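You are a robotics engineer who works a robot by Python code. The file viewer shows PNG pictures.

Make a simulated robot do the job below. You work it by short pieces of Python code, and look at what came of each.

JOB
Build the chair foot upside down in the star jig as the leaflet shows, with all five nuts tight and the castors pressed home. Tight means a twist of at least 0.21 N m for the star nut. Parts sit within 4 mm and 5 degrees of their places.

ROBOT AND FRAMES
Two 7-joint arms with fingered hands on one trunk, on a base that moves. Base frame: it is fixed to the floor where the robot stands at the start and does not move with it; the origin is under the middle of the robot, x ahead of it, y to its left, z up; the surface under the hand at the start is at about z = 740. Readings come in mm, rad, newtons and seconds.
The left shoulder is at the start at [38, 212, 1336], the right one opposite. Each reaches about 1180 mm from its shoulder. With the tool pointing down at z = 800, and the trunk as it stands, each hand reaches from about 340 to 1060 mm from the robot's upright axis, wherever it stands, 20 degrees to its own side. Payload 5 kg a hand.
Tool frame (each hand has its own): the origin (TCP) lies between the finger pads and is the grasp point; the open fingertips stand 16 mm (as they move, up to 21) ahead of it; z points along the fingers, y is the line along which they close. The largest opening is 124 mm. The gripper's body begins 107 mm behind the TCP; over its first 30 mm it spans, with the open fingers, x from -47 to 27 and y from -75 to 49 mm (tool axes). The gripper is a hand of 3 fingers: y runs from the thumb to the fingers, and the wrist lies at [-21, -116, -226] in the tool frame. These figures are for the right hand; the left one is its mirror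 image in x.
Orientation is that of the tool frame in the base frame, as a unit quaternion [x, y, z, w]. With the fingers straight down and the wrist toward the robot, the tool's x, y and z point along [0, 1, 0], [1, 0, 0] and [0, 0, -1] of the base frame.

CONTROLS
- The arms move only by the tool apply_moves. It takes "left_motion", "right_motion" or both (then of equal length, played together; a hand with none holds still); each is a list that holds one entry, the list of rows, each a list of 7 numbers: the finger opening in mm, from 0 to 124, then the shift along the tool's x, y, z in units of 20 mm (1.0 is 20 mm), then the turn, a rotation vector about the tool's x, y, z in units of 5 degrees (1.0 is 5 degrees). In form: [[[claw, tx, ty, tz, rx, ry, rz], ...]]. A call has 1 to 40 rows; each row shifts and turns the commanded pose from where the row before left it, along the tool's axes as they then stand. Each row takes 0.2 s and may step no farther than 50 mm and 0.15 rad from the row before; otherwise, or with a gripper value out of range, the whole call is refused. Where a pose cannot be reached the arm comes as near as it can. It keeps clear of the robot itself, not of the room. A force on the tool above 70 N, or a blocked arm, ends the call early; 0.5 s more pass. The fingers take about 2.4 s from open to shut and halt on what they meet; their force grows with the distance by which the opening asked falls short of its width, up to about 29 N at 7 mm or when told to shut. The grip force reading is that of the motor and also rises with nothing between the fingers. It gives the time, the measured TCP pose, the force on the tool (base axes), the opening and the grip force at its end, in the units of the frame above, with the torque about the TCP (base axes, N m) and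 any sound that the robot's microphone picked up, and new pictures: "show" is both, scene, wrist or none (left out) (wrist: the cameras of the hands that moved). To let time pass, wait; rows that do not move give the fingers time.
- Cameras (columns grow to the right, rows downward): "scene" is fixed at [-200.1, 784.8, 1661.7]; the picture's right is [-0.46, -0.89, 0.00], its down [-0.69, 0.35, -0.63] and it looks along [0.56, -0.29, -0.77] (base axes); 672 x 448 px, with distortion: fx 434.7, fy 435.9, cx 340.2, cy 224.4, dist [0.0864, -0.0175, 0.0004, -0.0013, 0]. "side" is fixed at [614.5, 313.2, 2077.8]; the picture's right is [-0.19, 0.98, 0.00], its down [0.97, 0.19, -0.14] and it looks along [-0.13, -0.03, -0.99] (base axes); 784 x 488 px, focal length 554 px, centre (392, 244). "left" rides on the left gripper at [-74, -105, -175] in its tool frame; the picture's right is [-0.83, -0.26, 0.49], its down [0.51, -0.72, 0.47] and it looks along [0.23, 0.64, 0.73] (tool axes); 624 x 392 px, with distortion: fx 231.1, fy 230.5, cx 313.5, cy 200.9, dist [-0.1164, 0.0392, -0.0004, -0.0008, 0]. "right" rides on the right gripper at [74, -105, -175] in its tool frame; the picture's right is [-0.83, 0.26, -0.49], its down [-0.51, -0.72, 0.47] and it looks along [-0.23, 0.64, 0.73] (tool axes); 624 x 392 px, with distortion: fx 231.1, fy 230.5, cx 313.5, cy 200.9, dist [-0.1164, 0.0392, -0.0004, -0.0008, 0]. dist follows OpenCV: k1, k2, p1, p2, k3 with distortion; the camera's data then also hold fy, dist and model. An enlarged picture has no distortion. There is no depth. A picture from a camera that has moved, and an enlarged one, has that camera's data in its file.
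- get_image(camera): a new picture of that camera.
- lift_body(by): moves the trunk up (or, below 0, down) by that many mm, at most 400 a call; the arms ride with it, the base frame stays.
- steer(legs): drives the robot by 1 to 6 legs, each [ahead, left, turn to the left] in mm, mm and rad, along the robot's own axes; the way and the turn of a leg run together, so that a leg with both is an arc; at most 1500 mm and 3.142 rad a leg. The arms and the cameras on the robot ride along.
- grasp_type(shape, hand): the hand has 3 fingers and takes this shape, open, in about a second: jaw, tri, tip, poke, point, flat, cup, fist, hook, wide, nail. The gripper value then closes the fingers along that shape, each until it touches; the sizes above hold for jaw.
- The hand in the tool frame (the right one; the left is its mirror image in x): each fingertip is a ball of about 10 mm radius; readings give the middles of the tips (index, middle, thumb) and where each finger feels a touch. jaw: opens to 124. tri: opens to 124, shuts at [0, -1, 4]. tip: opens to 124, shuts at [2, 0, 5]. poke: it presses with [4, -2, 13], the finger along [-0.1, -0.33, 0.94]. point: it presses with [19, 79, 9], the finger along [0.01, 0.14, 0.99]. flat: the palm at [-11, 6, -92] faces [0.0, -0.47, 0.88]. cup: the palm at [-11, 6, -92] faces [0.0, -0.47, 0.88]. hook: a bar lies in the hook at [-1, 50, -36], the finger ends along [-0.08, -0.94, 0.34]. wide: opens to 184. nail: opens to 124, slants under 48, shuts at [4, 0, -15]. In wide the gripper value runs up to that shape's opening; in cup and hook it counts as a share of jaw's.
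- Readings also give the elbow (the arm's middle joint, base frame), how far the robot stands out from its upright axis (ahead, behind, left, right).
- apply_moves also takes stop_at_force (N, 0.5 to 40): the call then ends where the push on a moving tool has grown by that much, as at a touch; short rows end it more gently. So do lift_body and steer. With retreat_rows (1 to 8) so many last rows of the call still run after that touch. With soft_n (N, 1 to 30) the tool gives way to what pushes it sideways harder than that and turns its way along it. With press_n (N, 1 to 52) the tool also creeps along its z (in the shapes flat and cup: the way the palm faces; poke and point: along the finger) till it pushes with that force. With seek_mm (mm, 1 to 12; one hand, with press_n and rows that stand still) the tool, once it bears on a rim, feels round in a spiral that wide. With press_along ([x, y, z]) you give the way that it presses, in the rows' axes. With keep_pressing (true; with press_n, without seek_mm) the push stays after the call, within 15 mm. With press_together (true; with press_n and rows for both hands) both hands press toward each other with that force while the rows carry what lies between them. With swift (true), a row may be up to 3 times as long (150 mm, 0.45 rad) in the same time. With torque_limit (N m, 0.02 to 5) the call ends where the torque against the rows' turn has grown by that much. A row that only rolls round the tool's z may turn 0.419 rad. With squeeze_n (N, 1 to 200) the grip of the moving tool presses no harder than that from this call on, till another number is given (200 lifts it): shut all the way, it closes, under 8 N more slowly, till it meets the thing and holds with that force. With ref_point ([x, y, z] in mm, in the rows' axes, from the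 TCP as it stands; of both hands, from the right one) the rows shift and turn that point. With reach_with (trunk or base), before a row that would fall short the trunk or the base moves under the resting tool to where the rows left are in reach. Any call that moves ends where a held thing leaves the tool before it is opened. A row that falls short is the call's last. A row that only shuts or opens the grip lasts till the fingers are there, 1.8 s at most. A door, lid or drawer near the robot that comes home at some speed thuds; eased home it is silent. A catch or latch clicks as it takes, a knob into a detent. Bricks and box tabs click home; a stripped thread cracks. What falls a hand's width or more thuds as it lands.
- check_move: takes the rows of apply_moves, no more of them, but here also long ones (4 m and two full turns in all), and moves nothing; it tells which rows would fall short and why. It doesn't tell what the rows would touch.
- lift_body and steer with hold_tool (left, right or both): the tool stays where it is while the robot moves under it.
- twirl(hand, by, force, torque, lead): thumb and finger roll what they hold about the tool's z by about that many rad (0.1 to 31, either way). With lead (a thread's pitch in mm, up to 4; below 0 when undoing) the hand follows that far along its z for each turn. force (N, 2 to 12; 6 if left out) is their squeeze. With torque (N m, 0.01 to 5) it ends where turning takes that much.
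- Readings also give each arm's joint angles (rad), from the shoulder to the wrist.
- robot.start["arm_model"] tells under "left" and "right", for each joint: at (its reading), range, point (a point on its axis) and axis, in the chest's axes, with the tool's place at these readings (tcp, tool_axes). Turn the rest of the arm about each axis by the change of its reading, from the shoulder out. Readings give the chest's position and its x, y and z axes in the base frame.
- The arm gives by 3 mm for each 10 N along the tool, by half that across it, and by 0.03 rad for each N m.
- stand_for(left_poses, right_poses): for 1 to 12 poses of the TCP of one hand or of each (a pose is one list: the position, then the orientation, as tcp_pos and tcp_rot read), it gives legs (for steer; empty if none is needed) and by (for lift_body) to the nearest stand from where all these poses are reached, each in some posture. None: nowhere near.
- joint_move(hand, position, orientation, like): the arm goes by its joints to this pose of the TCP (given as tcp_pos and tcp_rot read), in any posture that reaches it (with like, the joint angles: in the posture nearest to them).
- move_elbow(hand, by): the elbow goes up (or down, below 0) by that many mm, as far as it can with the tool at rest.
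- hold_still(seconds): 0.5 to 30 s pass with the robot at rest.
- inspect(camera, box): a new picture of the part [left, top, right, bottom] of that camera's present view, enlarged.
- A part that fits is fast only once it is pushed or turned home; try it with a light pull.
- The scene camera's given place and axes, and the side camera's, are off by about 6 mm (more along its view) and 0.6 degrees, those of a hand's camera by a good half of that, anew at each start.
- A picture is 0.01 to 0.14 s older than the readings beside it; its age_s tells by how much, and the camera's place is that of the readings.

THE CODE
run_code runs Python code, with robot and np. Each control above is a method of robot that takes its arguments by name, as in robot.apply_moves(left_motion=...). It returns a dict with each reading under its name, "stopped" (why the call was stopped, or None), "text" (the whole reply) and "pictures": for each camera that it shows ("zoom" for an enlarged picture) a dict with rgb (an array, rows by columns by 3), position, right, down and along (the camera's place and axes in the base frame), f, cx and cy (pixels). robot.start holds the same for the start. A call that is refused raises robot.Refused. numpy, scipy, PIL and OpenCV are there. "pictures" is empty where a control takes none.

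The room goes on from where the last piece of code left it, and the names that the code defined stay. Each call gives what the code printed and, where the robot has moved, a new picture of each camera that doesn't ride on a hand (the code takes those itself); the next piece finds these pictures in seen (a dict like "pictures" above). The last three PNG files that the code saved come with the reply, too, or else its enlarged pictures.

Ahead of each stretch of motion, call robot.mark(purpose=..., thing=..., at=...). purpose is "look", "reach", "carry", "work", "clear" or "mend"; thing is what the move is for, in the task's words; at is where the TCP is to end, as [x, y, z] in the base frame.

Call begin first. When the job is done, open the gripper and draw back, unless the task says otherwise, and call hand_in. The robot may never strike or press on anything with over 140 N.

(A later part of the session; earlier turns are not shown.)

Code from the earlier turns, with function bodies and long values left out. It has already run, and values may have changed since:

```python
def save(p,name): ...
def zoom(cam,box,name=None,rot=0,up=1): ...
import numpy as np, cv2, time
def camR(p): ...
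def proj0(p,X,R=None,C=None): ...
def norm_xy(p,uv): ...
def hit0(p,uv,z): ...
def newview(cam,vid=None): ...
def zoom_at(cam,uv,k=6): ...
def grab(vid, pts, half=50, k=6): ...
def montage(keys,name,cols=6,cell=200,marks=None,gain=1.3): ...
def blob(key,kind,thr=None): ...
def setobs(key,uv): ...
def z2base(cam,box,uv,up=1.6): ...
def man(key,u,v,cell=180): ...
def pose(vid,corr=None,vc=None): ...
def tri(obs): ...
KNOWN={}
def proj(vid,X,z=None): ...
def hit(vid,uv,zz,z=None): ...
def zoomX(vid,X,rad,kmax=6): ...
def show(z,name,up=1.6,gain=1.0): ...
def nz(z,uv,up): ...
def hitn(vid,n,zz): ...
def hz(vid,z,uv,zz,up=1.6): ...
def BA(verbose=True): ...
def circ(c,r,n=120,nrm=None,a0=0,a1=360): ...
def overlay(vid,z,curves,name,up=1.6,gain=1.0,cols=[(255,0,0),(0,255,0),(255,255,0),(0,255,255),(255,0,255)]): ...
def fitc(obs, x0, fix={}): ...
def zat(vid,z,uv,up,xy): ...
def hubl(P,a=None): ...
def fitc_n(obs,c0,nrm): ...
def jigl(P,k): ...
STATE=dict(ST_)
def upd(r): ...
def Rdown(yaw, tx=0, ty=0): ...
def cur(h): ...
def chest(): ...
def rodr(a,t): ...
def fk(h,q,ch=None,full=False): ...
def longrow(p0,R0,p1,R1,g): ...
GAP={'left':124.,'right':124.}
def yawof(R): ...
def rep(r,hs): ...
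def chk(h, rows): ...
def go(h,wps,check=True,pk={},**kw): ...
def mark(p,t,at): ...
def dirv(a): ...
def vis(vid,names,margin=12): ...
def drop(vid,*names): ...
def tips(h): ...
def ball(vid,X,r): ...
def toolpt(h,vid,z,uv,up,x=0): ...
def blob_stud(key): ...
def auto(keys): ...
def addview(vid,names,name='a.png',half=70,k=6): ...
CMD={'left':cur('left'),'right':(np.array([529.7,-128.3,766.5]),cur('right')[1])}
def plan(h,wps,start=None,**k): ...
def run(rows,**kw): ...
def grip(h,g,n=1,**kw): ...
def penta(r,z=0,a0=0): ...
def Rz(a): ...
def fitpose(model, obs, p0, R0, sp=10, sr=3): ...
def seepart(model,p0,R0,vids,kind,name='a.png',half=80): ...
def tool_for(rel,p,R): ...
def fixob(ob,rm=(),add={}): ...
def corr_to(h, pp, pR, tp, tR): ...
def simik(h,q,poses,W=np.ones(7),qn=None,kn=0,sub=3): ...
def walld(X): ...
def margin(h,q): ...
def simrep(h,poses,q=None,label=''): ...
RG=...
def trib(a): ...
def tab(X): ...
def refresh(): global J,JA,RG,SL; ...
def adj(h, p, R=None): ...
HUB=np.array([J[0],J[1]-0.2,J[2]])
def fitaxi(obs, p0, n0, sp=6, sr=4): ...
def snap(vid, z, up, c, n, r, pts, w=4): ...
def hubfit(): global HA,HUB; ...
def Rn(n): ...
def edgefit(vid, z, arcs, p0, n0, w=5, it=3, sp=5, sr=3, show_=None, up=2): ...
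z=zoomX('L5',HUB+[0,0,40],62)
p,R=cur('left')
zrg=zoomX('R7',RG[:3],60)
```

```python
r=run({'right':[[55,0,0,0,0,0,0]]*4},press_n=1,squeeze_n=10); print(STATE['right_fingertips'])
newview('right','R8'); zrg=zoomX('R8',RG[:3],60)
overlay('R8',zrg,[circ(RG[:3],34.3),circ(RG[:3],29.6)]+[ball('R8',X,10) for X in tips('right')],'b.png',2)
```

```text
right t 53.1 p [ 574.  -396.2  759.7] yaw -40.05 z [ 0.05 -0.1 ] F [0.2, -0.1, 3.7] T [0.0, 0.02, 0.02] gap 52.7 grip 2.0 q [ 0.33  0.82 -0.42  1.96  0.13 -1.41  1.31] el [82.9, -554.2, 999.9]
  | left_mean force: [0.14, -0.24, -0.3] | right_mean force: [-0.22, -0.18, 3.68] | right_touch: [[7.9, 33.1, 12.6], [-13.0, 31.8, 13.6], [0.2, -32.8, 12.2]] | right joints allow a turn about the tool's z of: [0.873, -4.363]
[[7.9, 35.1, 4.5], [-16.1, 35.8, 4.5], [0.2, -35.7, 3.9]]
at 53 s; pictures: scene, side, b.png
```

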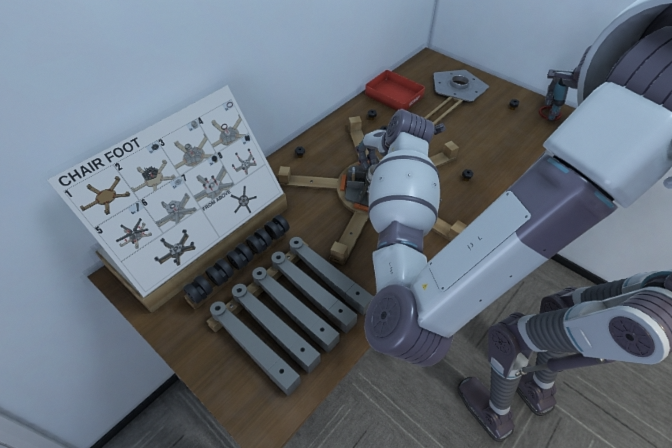

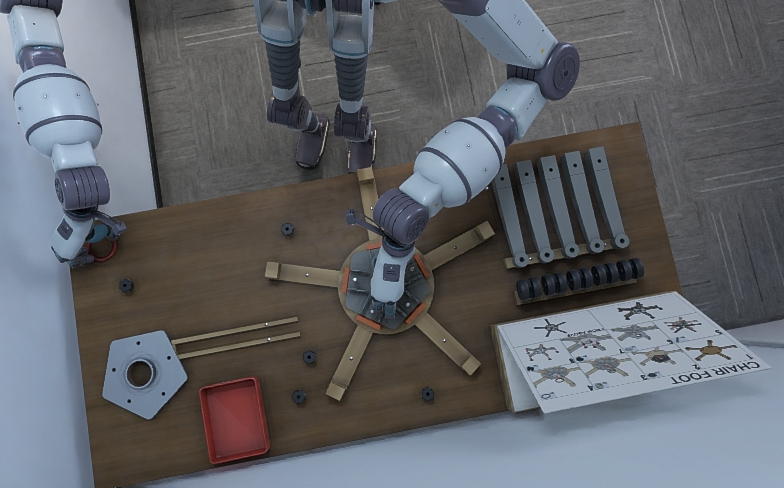

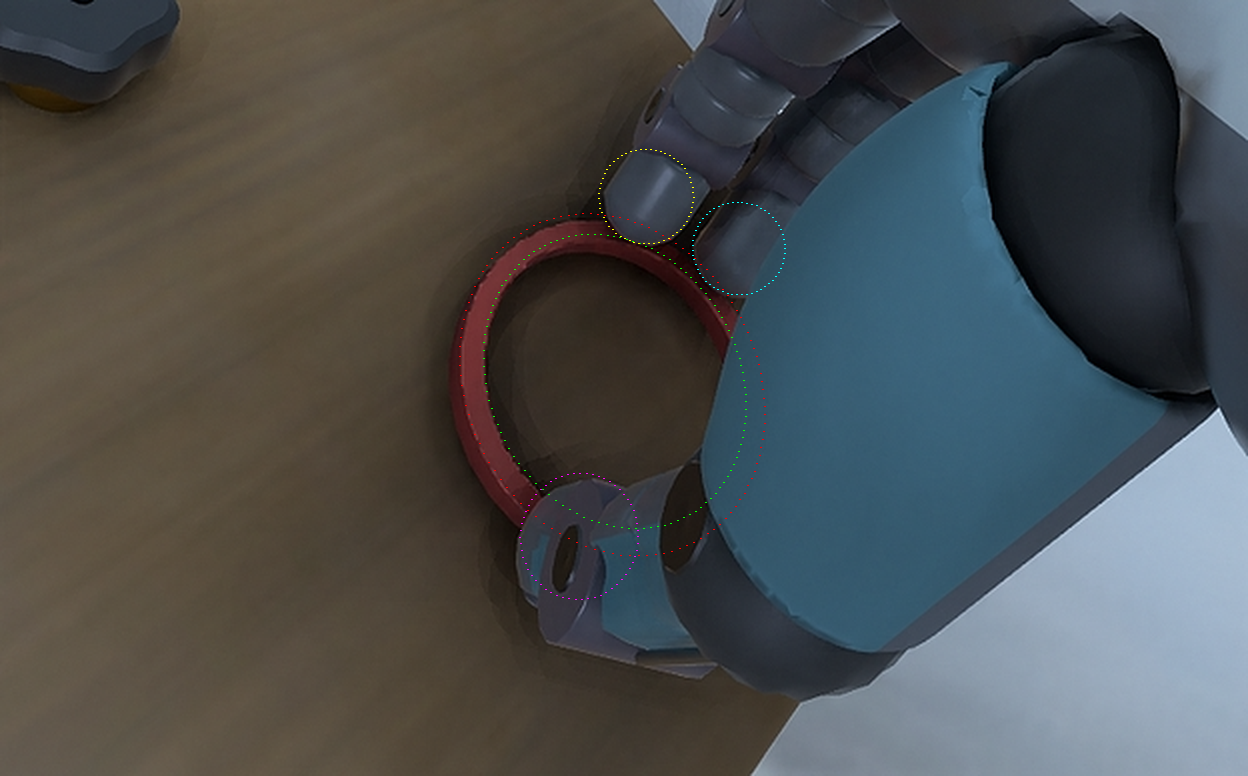

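```python
p,R=cur('right')
mark('mend','ring',[575.3,-396,756.3])
r=run({'right':[[76,0,0,-0.08,0,0,0],[76,0,0,0,0,0,0]]})
r=go('right',[([575.3,-396,756.2],None,76)],pk=dict(v=4))
r=run({'right':[[76,0,0,0,0,0,0]]*2}); print(STATE['right_fingertips'])
```

```text
right t 54.0 p [ 574.  -396.2  759.8] yaw -39.84 z [ 0.1  -0.21] F [0.1, 0.0, -0.2] T [0.02, -0.01, -0.03] gap 72.6 grip 0.1 q [ 0.33  0.82 -0.42  1.96  0.14 -1.41  1.31] el [82.9, -554.2, 999.9]
  | right joints allow a turn about the tool's z of: [0.873, -4.363]
right t 54.9 p [ 574.2 -395.1  756.8] yaw -39.95 z [-0.01 -0.26] F [-0.4, 0.9, 4.2] T [0.0, -0.03, -0.02] gap 75.3 grip 0.0 q [ 0.33  0.82 -0.42  1.96  0.13 -1.4   1.31] el [83.6, -550.2, 1000.0]
  | right_touch: [[13.1, 51.7, 15.8], [-10.1, 46.0, 15.5], [4.8, -54.8, 15.4]] | right joints allow a turn about the tool's z of: [0.873, -4.363]
right t 55.8 p [ 574.2 -395.2  756.8] yaw -39.95 z [-0.01 -0.26] F [-1.0, 0.0, 4.2] T [0.0, 0.05, -0.05] gap 75.7 grip 0.0 q [ 0.33  0.82 -0.42  1.96  0.13 -1.4   1.31] el [84.4, -549.4, 998.1]
  | left_mean force: [-0.14, 0.04, -0.37] | right_mean force: [-0.91, 0.17, 4.02] | right_touch: [-, [-10.9, 46.0, 16.3], [5.0, -55.0, 14.5]] | right joints allow a turn about the tool's z of: [0.873, -4.363]
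[[9.5, 47.6, 5.4], [-15.5, 47.9, 5.4], [0.0, -48.7, 4.1]]
at 56 s; pictures: scene, side
```

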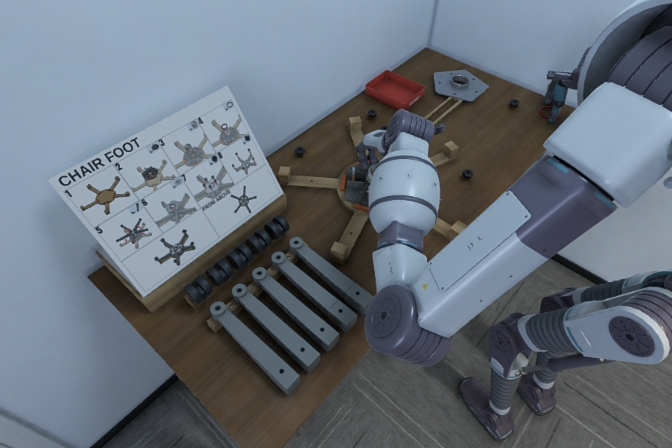

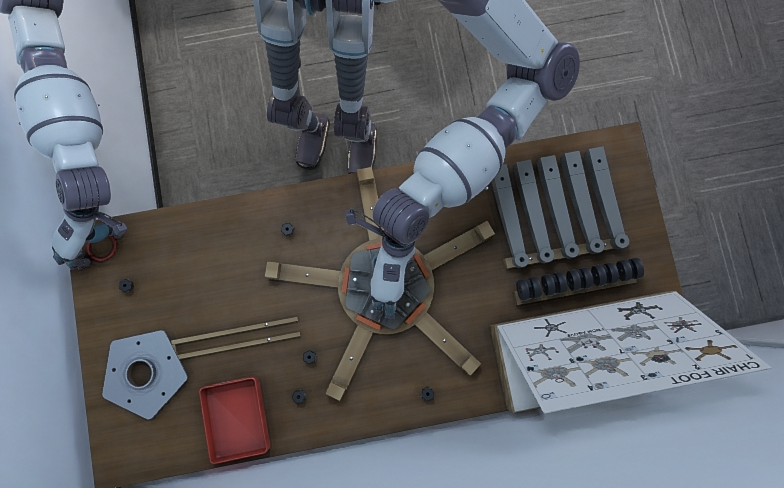

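```python
r=run({'right':[[59,0,0,0,0,0,0]]*3},squeeze_n=14); print(STATE['right_fingertips'])
newview('right','R8'); zrg=zoomX('R8',RG[:3],60)
overlay('R8',zrg,[circ(RG[:3],34.3),circ(RG[:3],29.6)]+[ball('R8',X,9) for X in tips('right')],'b.png',2)
z=zoomX('scene',RG[:3],50); show(z,'a.png',1.8,1.3)
```

```text
right t 56.9 p [ 574.3 -394.9  757. ] yaw -39.95 z [-0.06 -0.15] F [-0.7, 0.3, 5.0] T [0.04, 0.02, 0.01] gap 58.6 grip 8.5 q [ 0.33  0.82 -0.42  1.96  0.13 -1.4   1.31] el [87.4, -552.5, 996.9]
  | left_mean force: [-0.19, 0.22, 0.11] | right_mean force: [-0.16, 0.05, 4.67] | right_touch: [[7.1, 32.6, 9.6], [-11.6, 32.1, 9.1], [1.9, -35.4, 11.0]] | right joints allow a turn about the tool's z of: [0.873, -4.363]
[[7.7, 38.2, 4.9], [-16.1, 38.1, 3.7], [-0.3, -38.4, 3.2]]
at 57 s; pictures: scene, side, b.png, a.png
```

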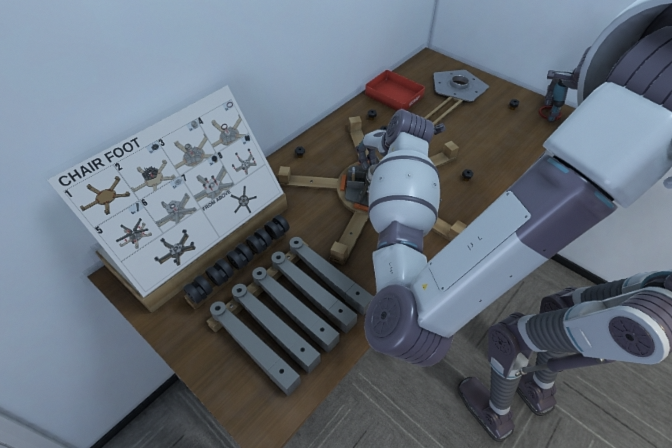

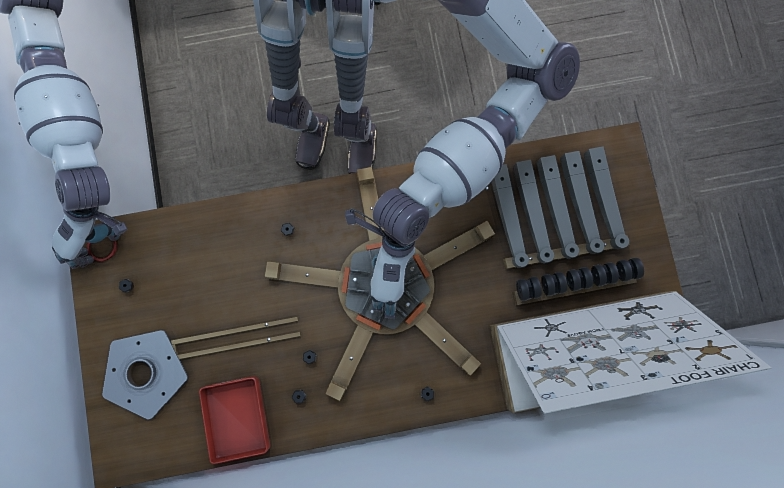

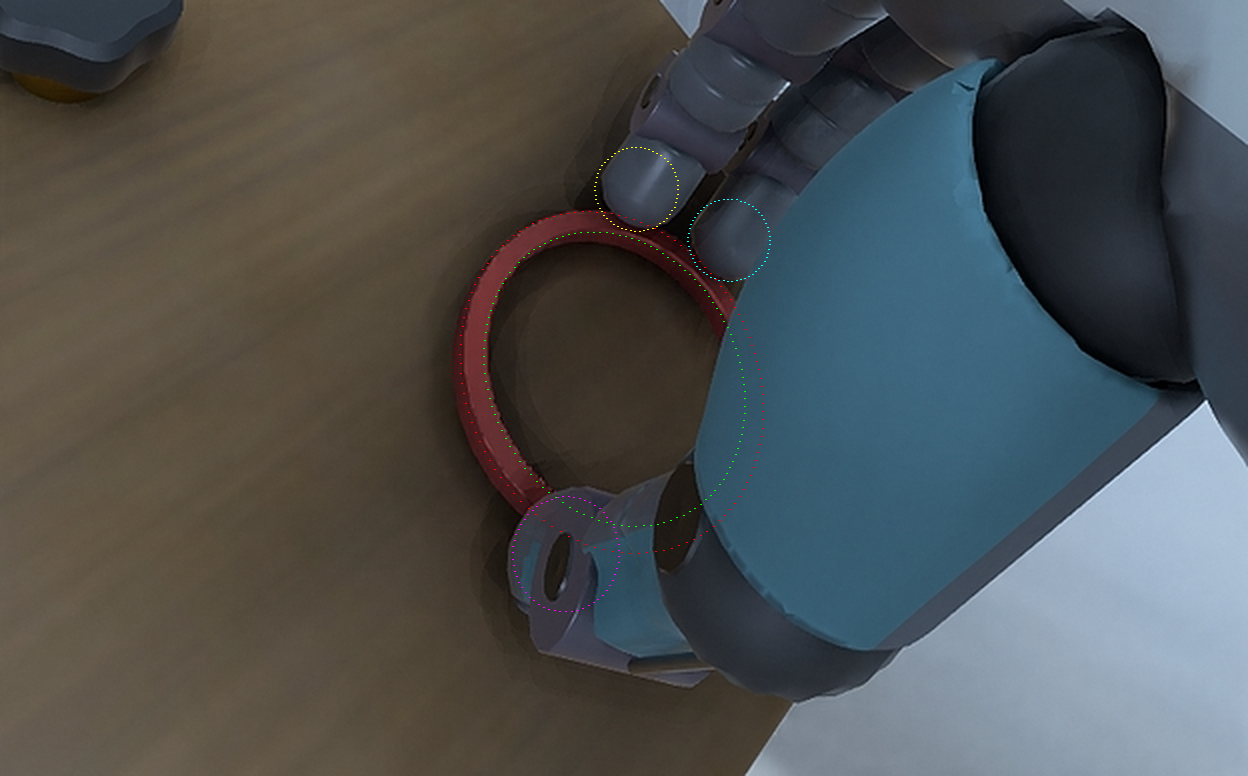

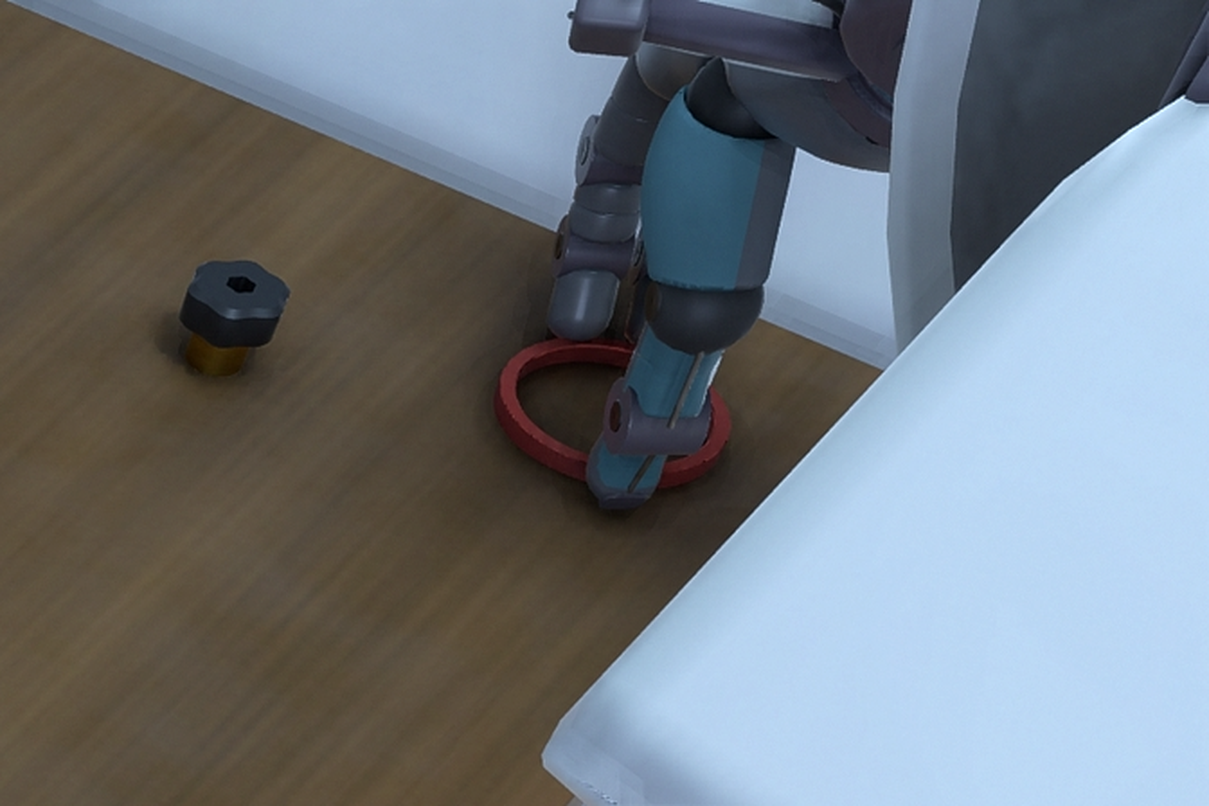

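```python
p,R=CMD['right']
mark('carry','ring',p+[0,0,9])
r=go('right',[(p+[0,0,9],None,59)],pk=dict(v=3)); print(STATE['right_fingertips'])
newview('right','R9'); zrg=zoomX('R9',RG[:3],60)
overlay('R9',zrg,[circ(RG[:3]+[0,0,7],34.3),circ(RG[:3]+[0,0,7],29.6)]+[ball('R9',X,9) for X in tips('right')],'b.png',2)
z=zoomX('scene',RG[:3],50); show(z,'a.png',1.8,1.3)
```

```text
STOPPED: stopped in row 5 (right hand): the held thing left the tool; the commanded pose is now the measured one
right t 58.5 p [ 575.2 -395.5  761.5] yaw -39.95 z [-0.06 -0.15] F [0.7, -0.7, -0.3] T [0.01, -0.01, -0.01] gap 57.6 grip 0.0 q [ 0.33  0.82 -0.41  1.97  0.14 -1.41  1.3 ] el [86.3, -551.2, 1000.1]
  | right joints allow a turn about the tool's z of: [0.873, -4.363] | stopped in row 5 (right hand): the held thing left the tool; the commanded pose is now the measured one
[[8.0, 39.2, 4.7], [-16.0, 39.8, 5.1], [0.3, -40.5, 2.4]]
at 58 s; pictures: scene, side, b.png, a.png
```

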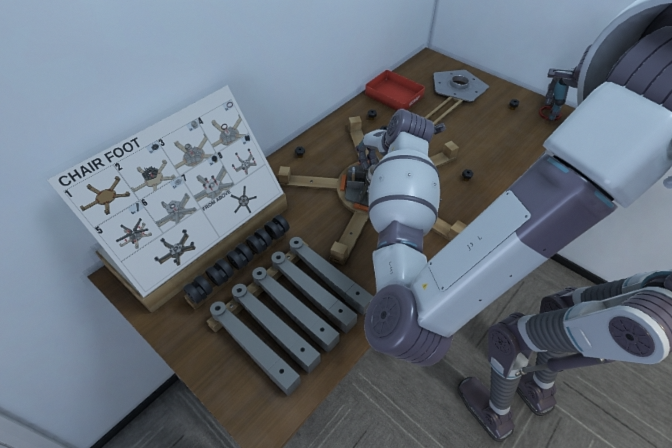

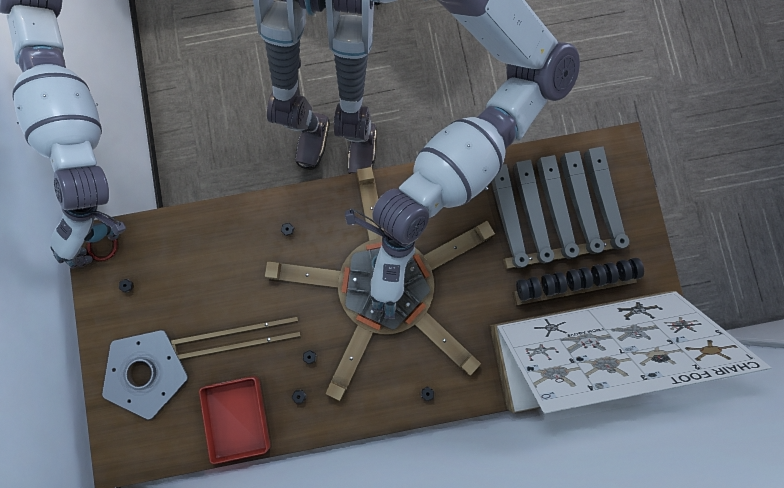

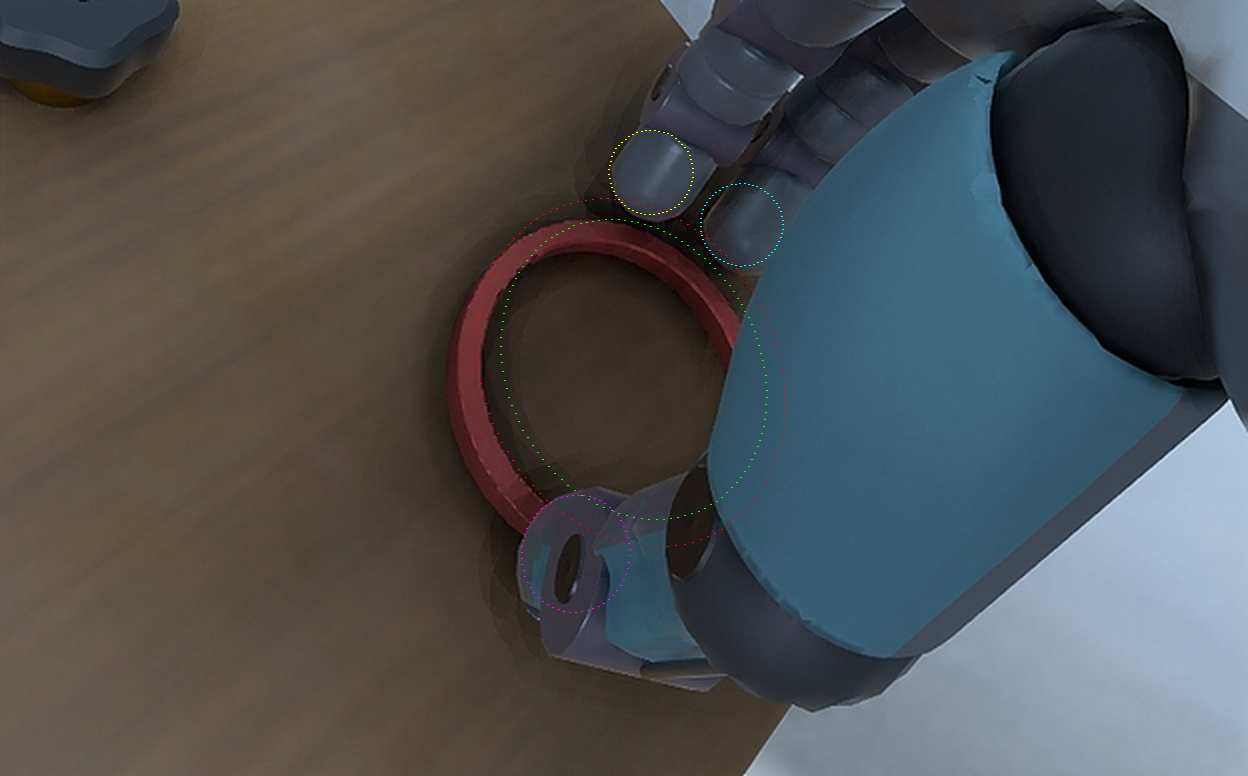

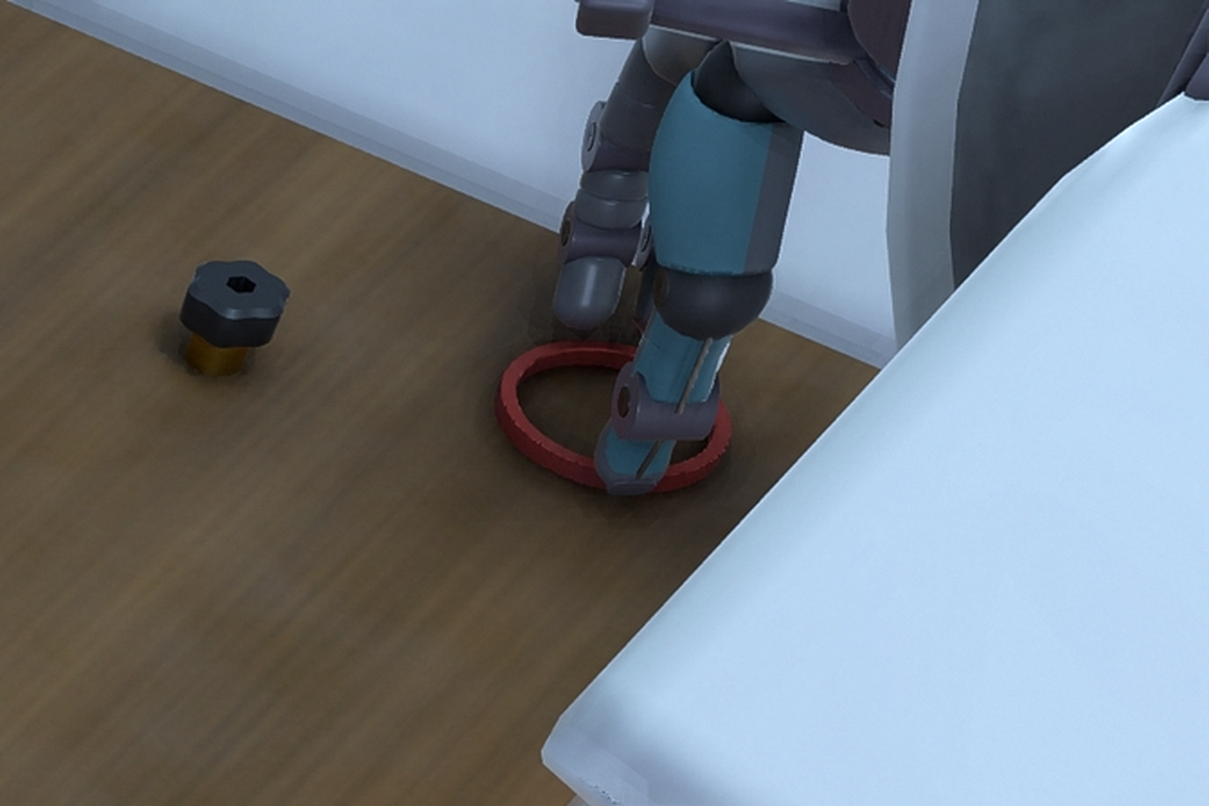

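```python
rg2,_=edgefit('R9',zrg,[(0,34.3,-20,120),(0,29.6,-40,120)],RG[:3],[0,0,1.],w=8,sr=0.05,sp=2)
rg2=hitn('R9',((rg2-pose('R9')[1])@pose('R9')[0])[:2]/((rg2-pose('R9')[1])@pose('R9')[0])[2],747); print(rg2)
p,R=CMD['right']
tw=rg2-32*dirv(-40)
mark('mend','ring',[tw[0],tw[1],775])
r=go('right',[(p+[0,0,14],None,None,8),([tw[0],tw[1],780],None,None)],pk=dict(v=14))
r=upd(robot.grasp_type(shape='nail',hand='right')); GAP['right']=124; rep(r,['right']); print(STATE['right_fingertips'])
r=grip('right',18,2); print(STATE['right_fingertips'])
newview('right','R10'); p,R=cur('right'); z=zoomX('R10',p-[0,0,5],60)
overlay('R10',z,[circ(rg2,34.3),circ(rg2,29.6)]+[ball('R10',X,9) for X in tips('right')],'b.png',2)
z=zoomX('scene',p,50); show(z,'a.png',1.8,1.3)
```

```text
res 0.87 p [ 571.49 -396.62  747.11] tilt [0.   0.02] sd [0.21 0.34 0.71 0.05 0.05]
[ 571.51 -396.69  747.  ]
right t 59.9 p [ 546.5 -375.8  779.4] yaw -39.95 z [-0.06 -0.15] F [0.3, 1.3, -0.9] T [-0.03, -0.01, 0.0] gap 57.7 grip 0.1 q [ 0.28  0.83 -0.4   2.07  0.12 -1.48  1.33] el [69.3, -555.1, 1002.4]
  | right joints allow a turn about the tool's z of: [0.698, -4.538]
right t 60.8 p [ 546.8 -375.9  779.2] yaw -39.95 z [-0.06 -0.15] F [0.2, -1.5, 0.3] T [0.0, 0.02, 0.03] gap 119.0 grip 0.0 q [ 0.28  0.83 -0.4   2.06  0.12 -1.48  1.33] el [69.1, -554.4, 1002.6]
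[[0.0, 71.3, 3.8], [-13.1, -4.2, -54.1], [0.7, -70.9, 2.0]]
right t 63.6 p [ 546.7 -375.9  779.1] yaw -39.95 z [-0.06 -0.15] F [0.2, 0.3, 0.1] T [-0.01, -0.01, 0.04] gap 18.6 grip 0.1 q [ 0.28  0.83 -0.4   2.06  0.12 -1.48  1.33] el [69.1, -554.4, 1002.6]
  | left_mean force: [0.14, 0.02, -0.17] | right_mean force: [-0.02, 0.16, -0.01] | right joints allow a turn about the tool's z of: [0.698, -4.538]
[[4.6, 18.9, -14.7], [-13.3, -3.3, -55.9], [2.6, -19.8, -16.3]]
at 64 s; pictures: scene, side, b.png, a.png
```

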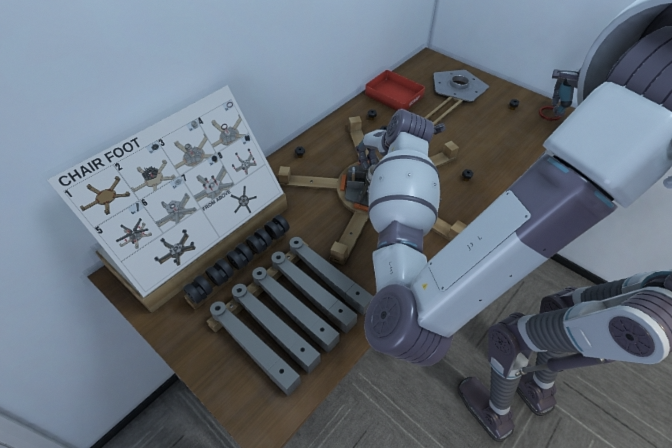

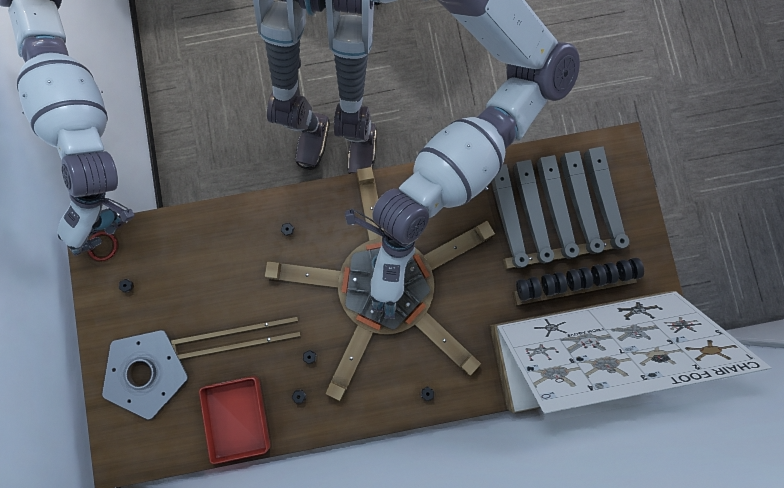

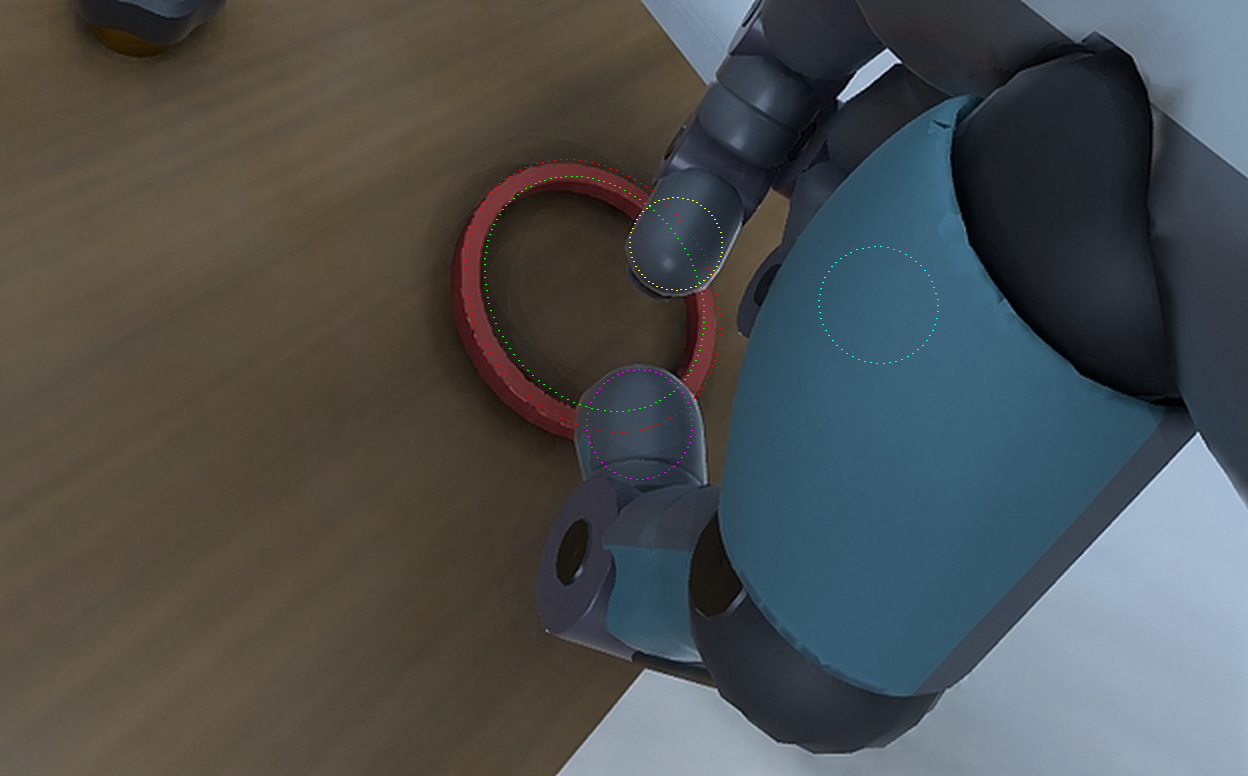

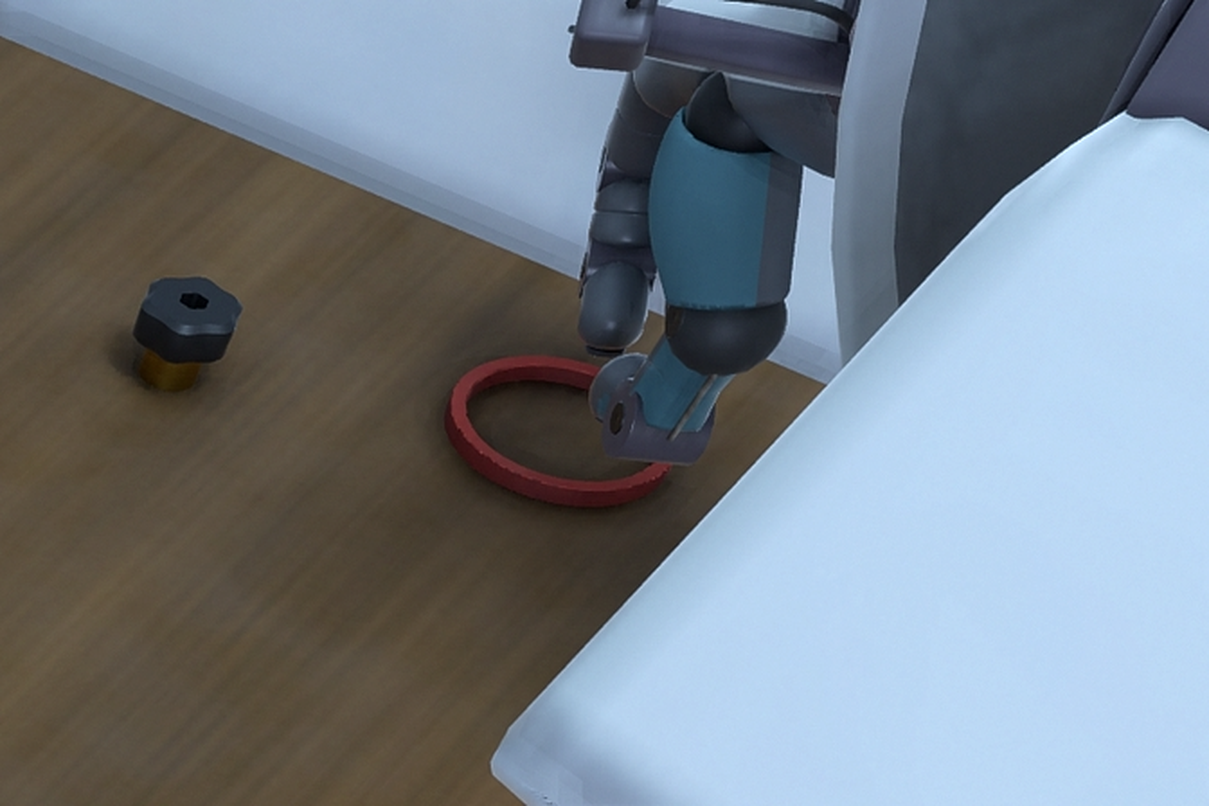

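```python
R=CMD['right'][1]; tw=rg2-32.5*dirv(-40); t=np.array([tw[0],tw[1],741.5])-R@np.array([3.6,-0.5,0])
mark('reach','ring',t-[0,0,4])
r=go('right',[(np.r_[t[:2],760],None,None,8),(t,None,None)],pk=dict(v=14))
r=run({'right':[[18,0,0,0,0,0,0]]*3},press_n=3); print(STATE['right_fingertips'])
```

```text
right t 64.9 p [ 544.8 -377.4  740. ] yaw -39.95 z [-0.16 -0.2 ] F [-0.1, -0.6, -1.3] T [0.01, 0.02, -0.02] gap 18.4 grip 0.0 q [ 0.26  0.81 -0.43  2.    0.08 -1.41  1.35] el [64.6, -548.0, 994.8]
  | right joints allow a turn about the tool's z of: [0.873, -4.538]
right t 65.8 p [ 543.7 -379.5  736.2] yaw -39.95 z [-0.16 -0.2 ] F [-0.6, 0.7, -0.7] T [0.02, 0.0, -0.02] gap 18.4 grip 0.1 q [ 0.26  0.81 -0.43  2.    0.08 -1.4   1.35] el [64.1, -549.6, 992.7]
  | left_mean force: [0.19, 0.06, -0.03] | right_mean force: [-0.06, -0.2, 0.5] | right joints allow a turn about the tool's z of: [3.491, -4.538]
[[4.6, 18.9, -14.7], [-13.3, -3.3, -55.9], [2.6, -19.8, -16.3]]
at 66 s; pictures: scene, side
```

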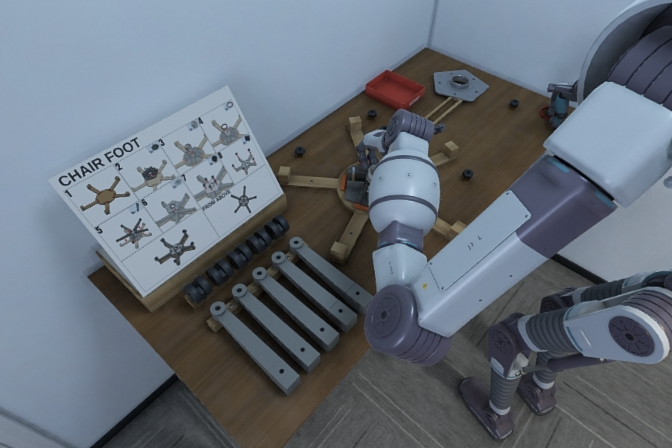

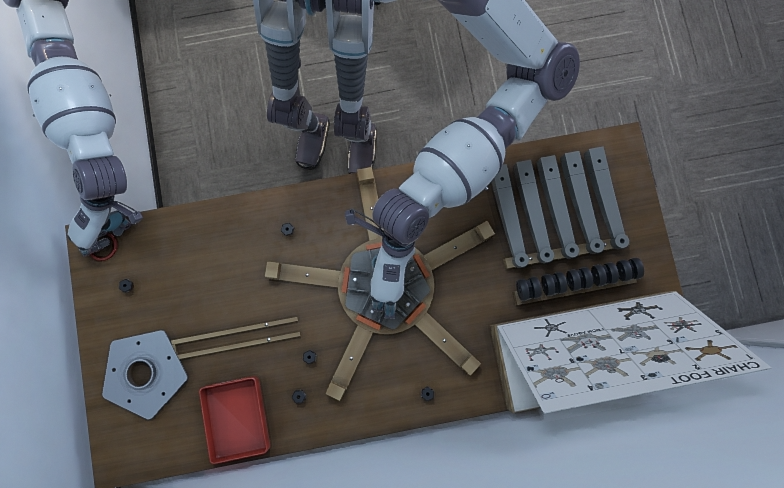

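```python
r=run({'right':[[18,0,0,0,0,0,0]]*2},press_n=3)
if r['right_wrist_force'][2]<1.2 and 'right_touch' not in r: r=run({'right':[[18,0,0,0,0,0,0]]*2},press_n=3)
r=run({'right':[[0,0,0,0,0,0,0]]},press_n=3,squeeze_n=5); print(STATE['right_fingertips'])
newview('right','R11'); p,R=cur('right'); z=zoomX('R11',p+[10,-10,10],50)
overlay('R11',z,[circ(rg2,34.3),circ(rg2,29.6)]+[ball('R11',X,9) for X in tips('right')],'b.png',2)
z=zoomX('scene',p,50); show(z,'a.png',1.8,1.3)
```

```text
right t 66.6 p [ 544.9 -378.9  734.6] yaw -39.95 z [-0.01 -0.26] F [-1.2, 0.4, 0.3] T [-0.02, 0.0, -0.01] gap 18.3 grip 0.1 q [ 0.26  0.81 -0.43  1.99  0.07 -1.4   1.35] el [62.9, -547.2, 994.4]
  | left_mean force: [-0.26, 0.26, -0.11] | right_mean force: [0.35, -0.28, 0.34] | right_touch: [[10.6, 13.5, -4.6], -, -] | right joints allow a turn about the tool's z of: [3.491, -4.538]
right t 67.9 p [ 544.9 -378.9  734.8] yaw -39.95 z [-0.06 -0.15] F [0.3, 0.4, 0.6] T [0.03, 0.01, -0.02] gap 0.0 grip 4.8 q [ 0.26  0.81 -0.43  1.99  0.07 -1.4   1.35] el [62.9, -547.2, 994.4]
  | right_touch: [[5.1, 1.0, -7.7], -, [2.3, -3.1, -11.0]] | right joints allow a turn about the tool's z of: [3.491, -4.538]
[[6.2, 8.0, -13.3], [-13.1, -3.9, -58.0], [2.5, -12.1, -17.1]]
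at 68 s; pictures: scene, side, b.png, a.png
```

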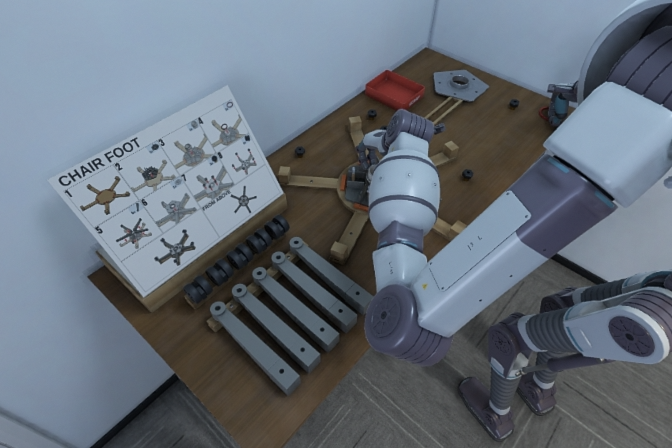

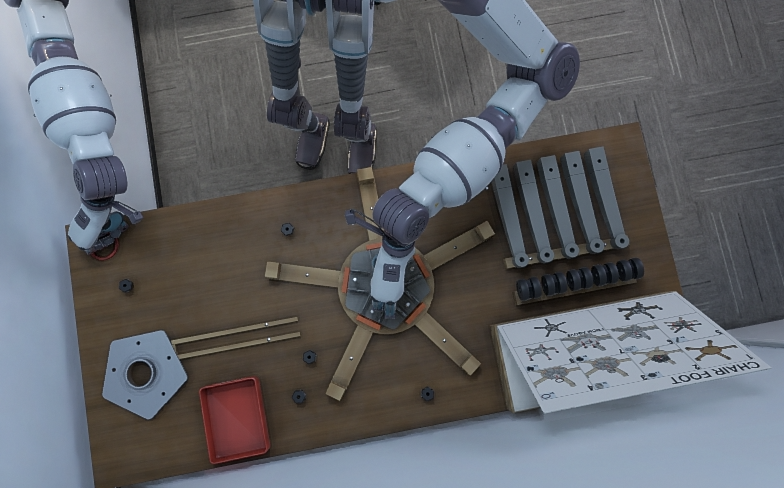

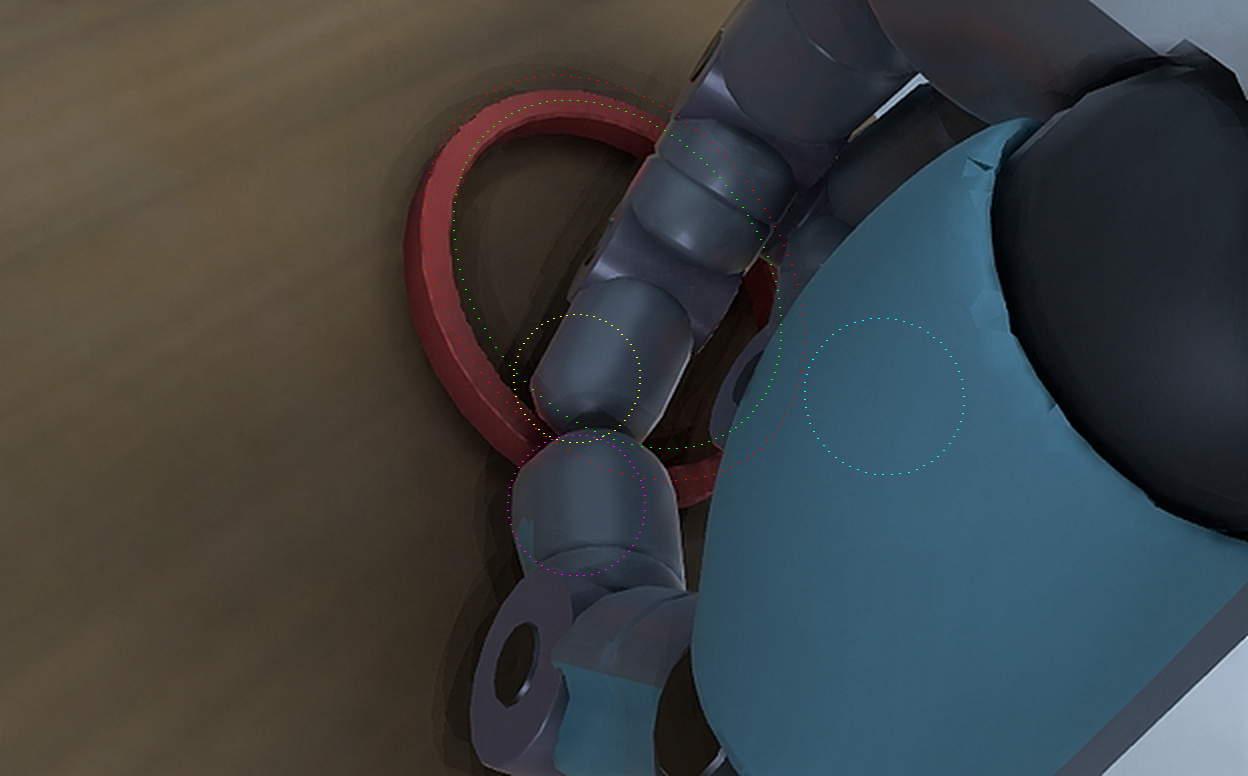

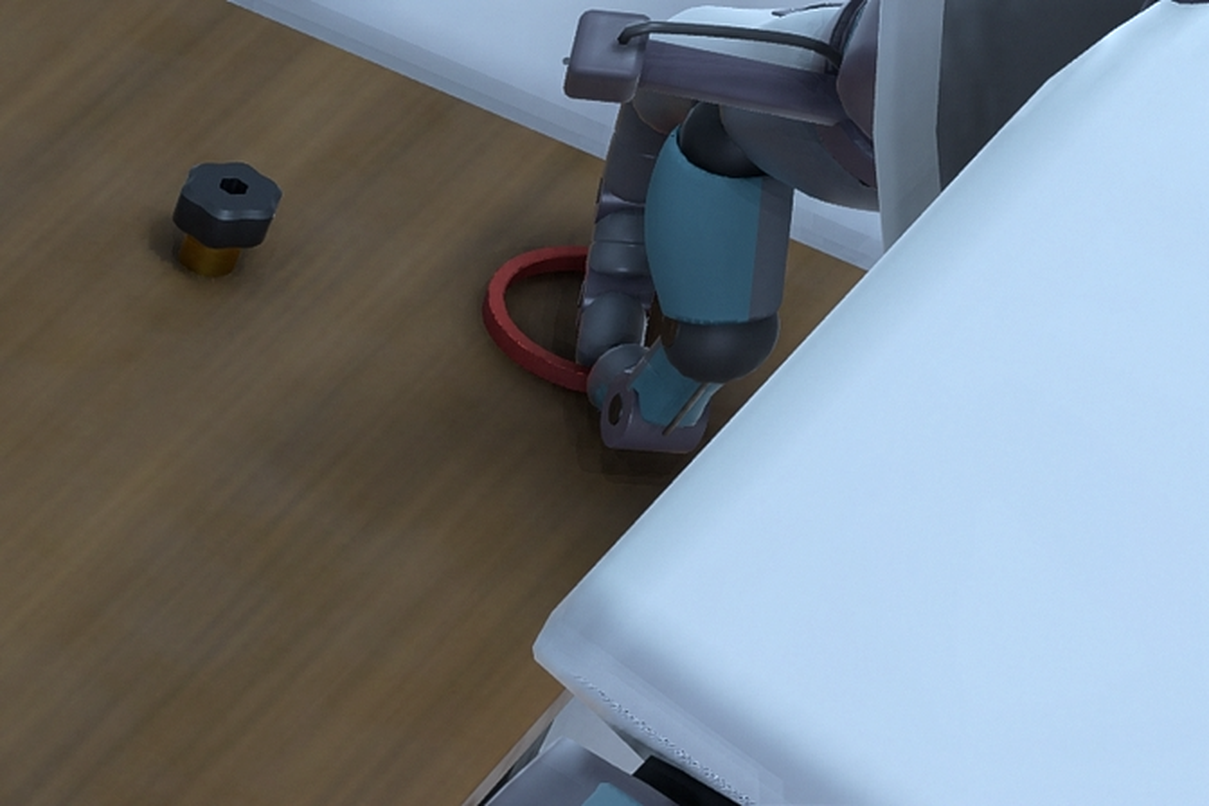

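```python
p,R=CMD['right']
mark('carry','ring',p+[0,0,16])
r=go('right',[(p+[0,0,16],None,0)],pk=dict(v=6)); print(STATE['right_fingertips'])
newview('right','R12'); p,R=cur('right'); z=zoomX('R12',p+[10,-10,10],50); z12=z
overlay('R12',z,[circ(rg2+[-2,2,16],34.3),circ(rg2+[-2,2,16],29.6)]+[ball('R12',X,9) for X in tips('right')],'b.png',2)
z=zoomX('scene',p,50); show(z,'a.png',1.8,1.3); z12s=z
```

```text
right t 69.2 p [ 543.4 -379.3  751.8] yaw -39.95 z [-0.01 -0.26] F [-0.2, -0.4, 0.1] T [0.01, 0.0, 0.04] gap 0.0 grip 5.1 q [ 0.26  0.82 -0.41  2.02  0.09 -1.42  1.34] el [61.5, -550.4, 998.1]
  | right_touch: [[0.6, 0.2, -7.0], -, [1.1, -2.8, -6.5]] | right joints allow a turn about the tool's z of: [0.873, -4.538]
[[7.6, 7.5, -13.7], [-13.2, -2.8, -69.7], [2.5, -11.1, -16.6]]
at 69 s; pictures: scene, side, b.png, a.png
```

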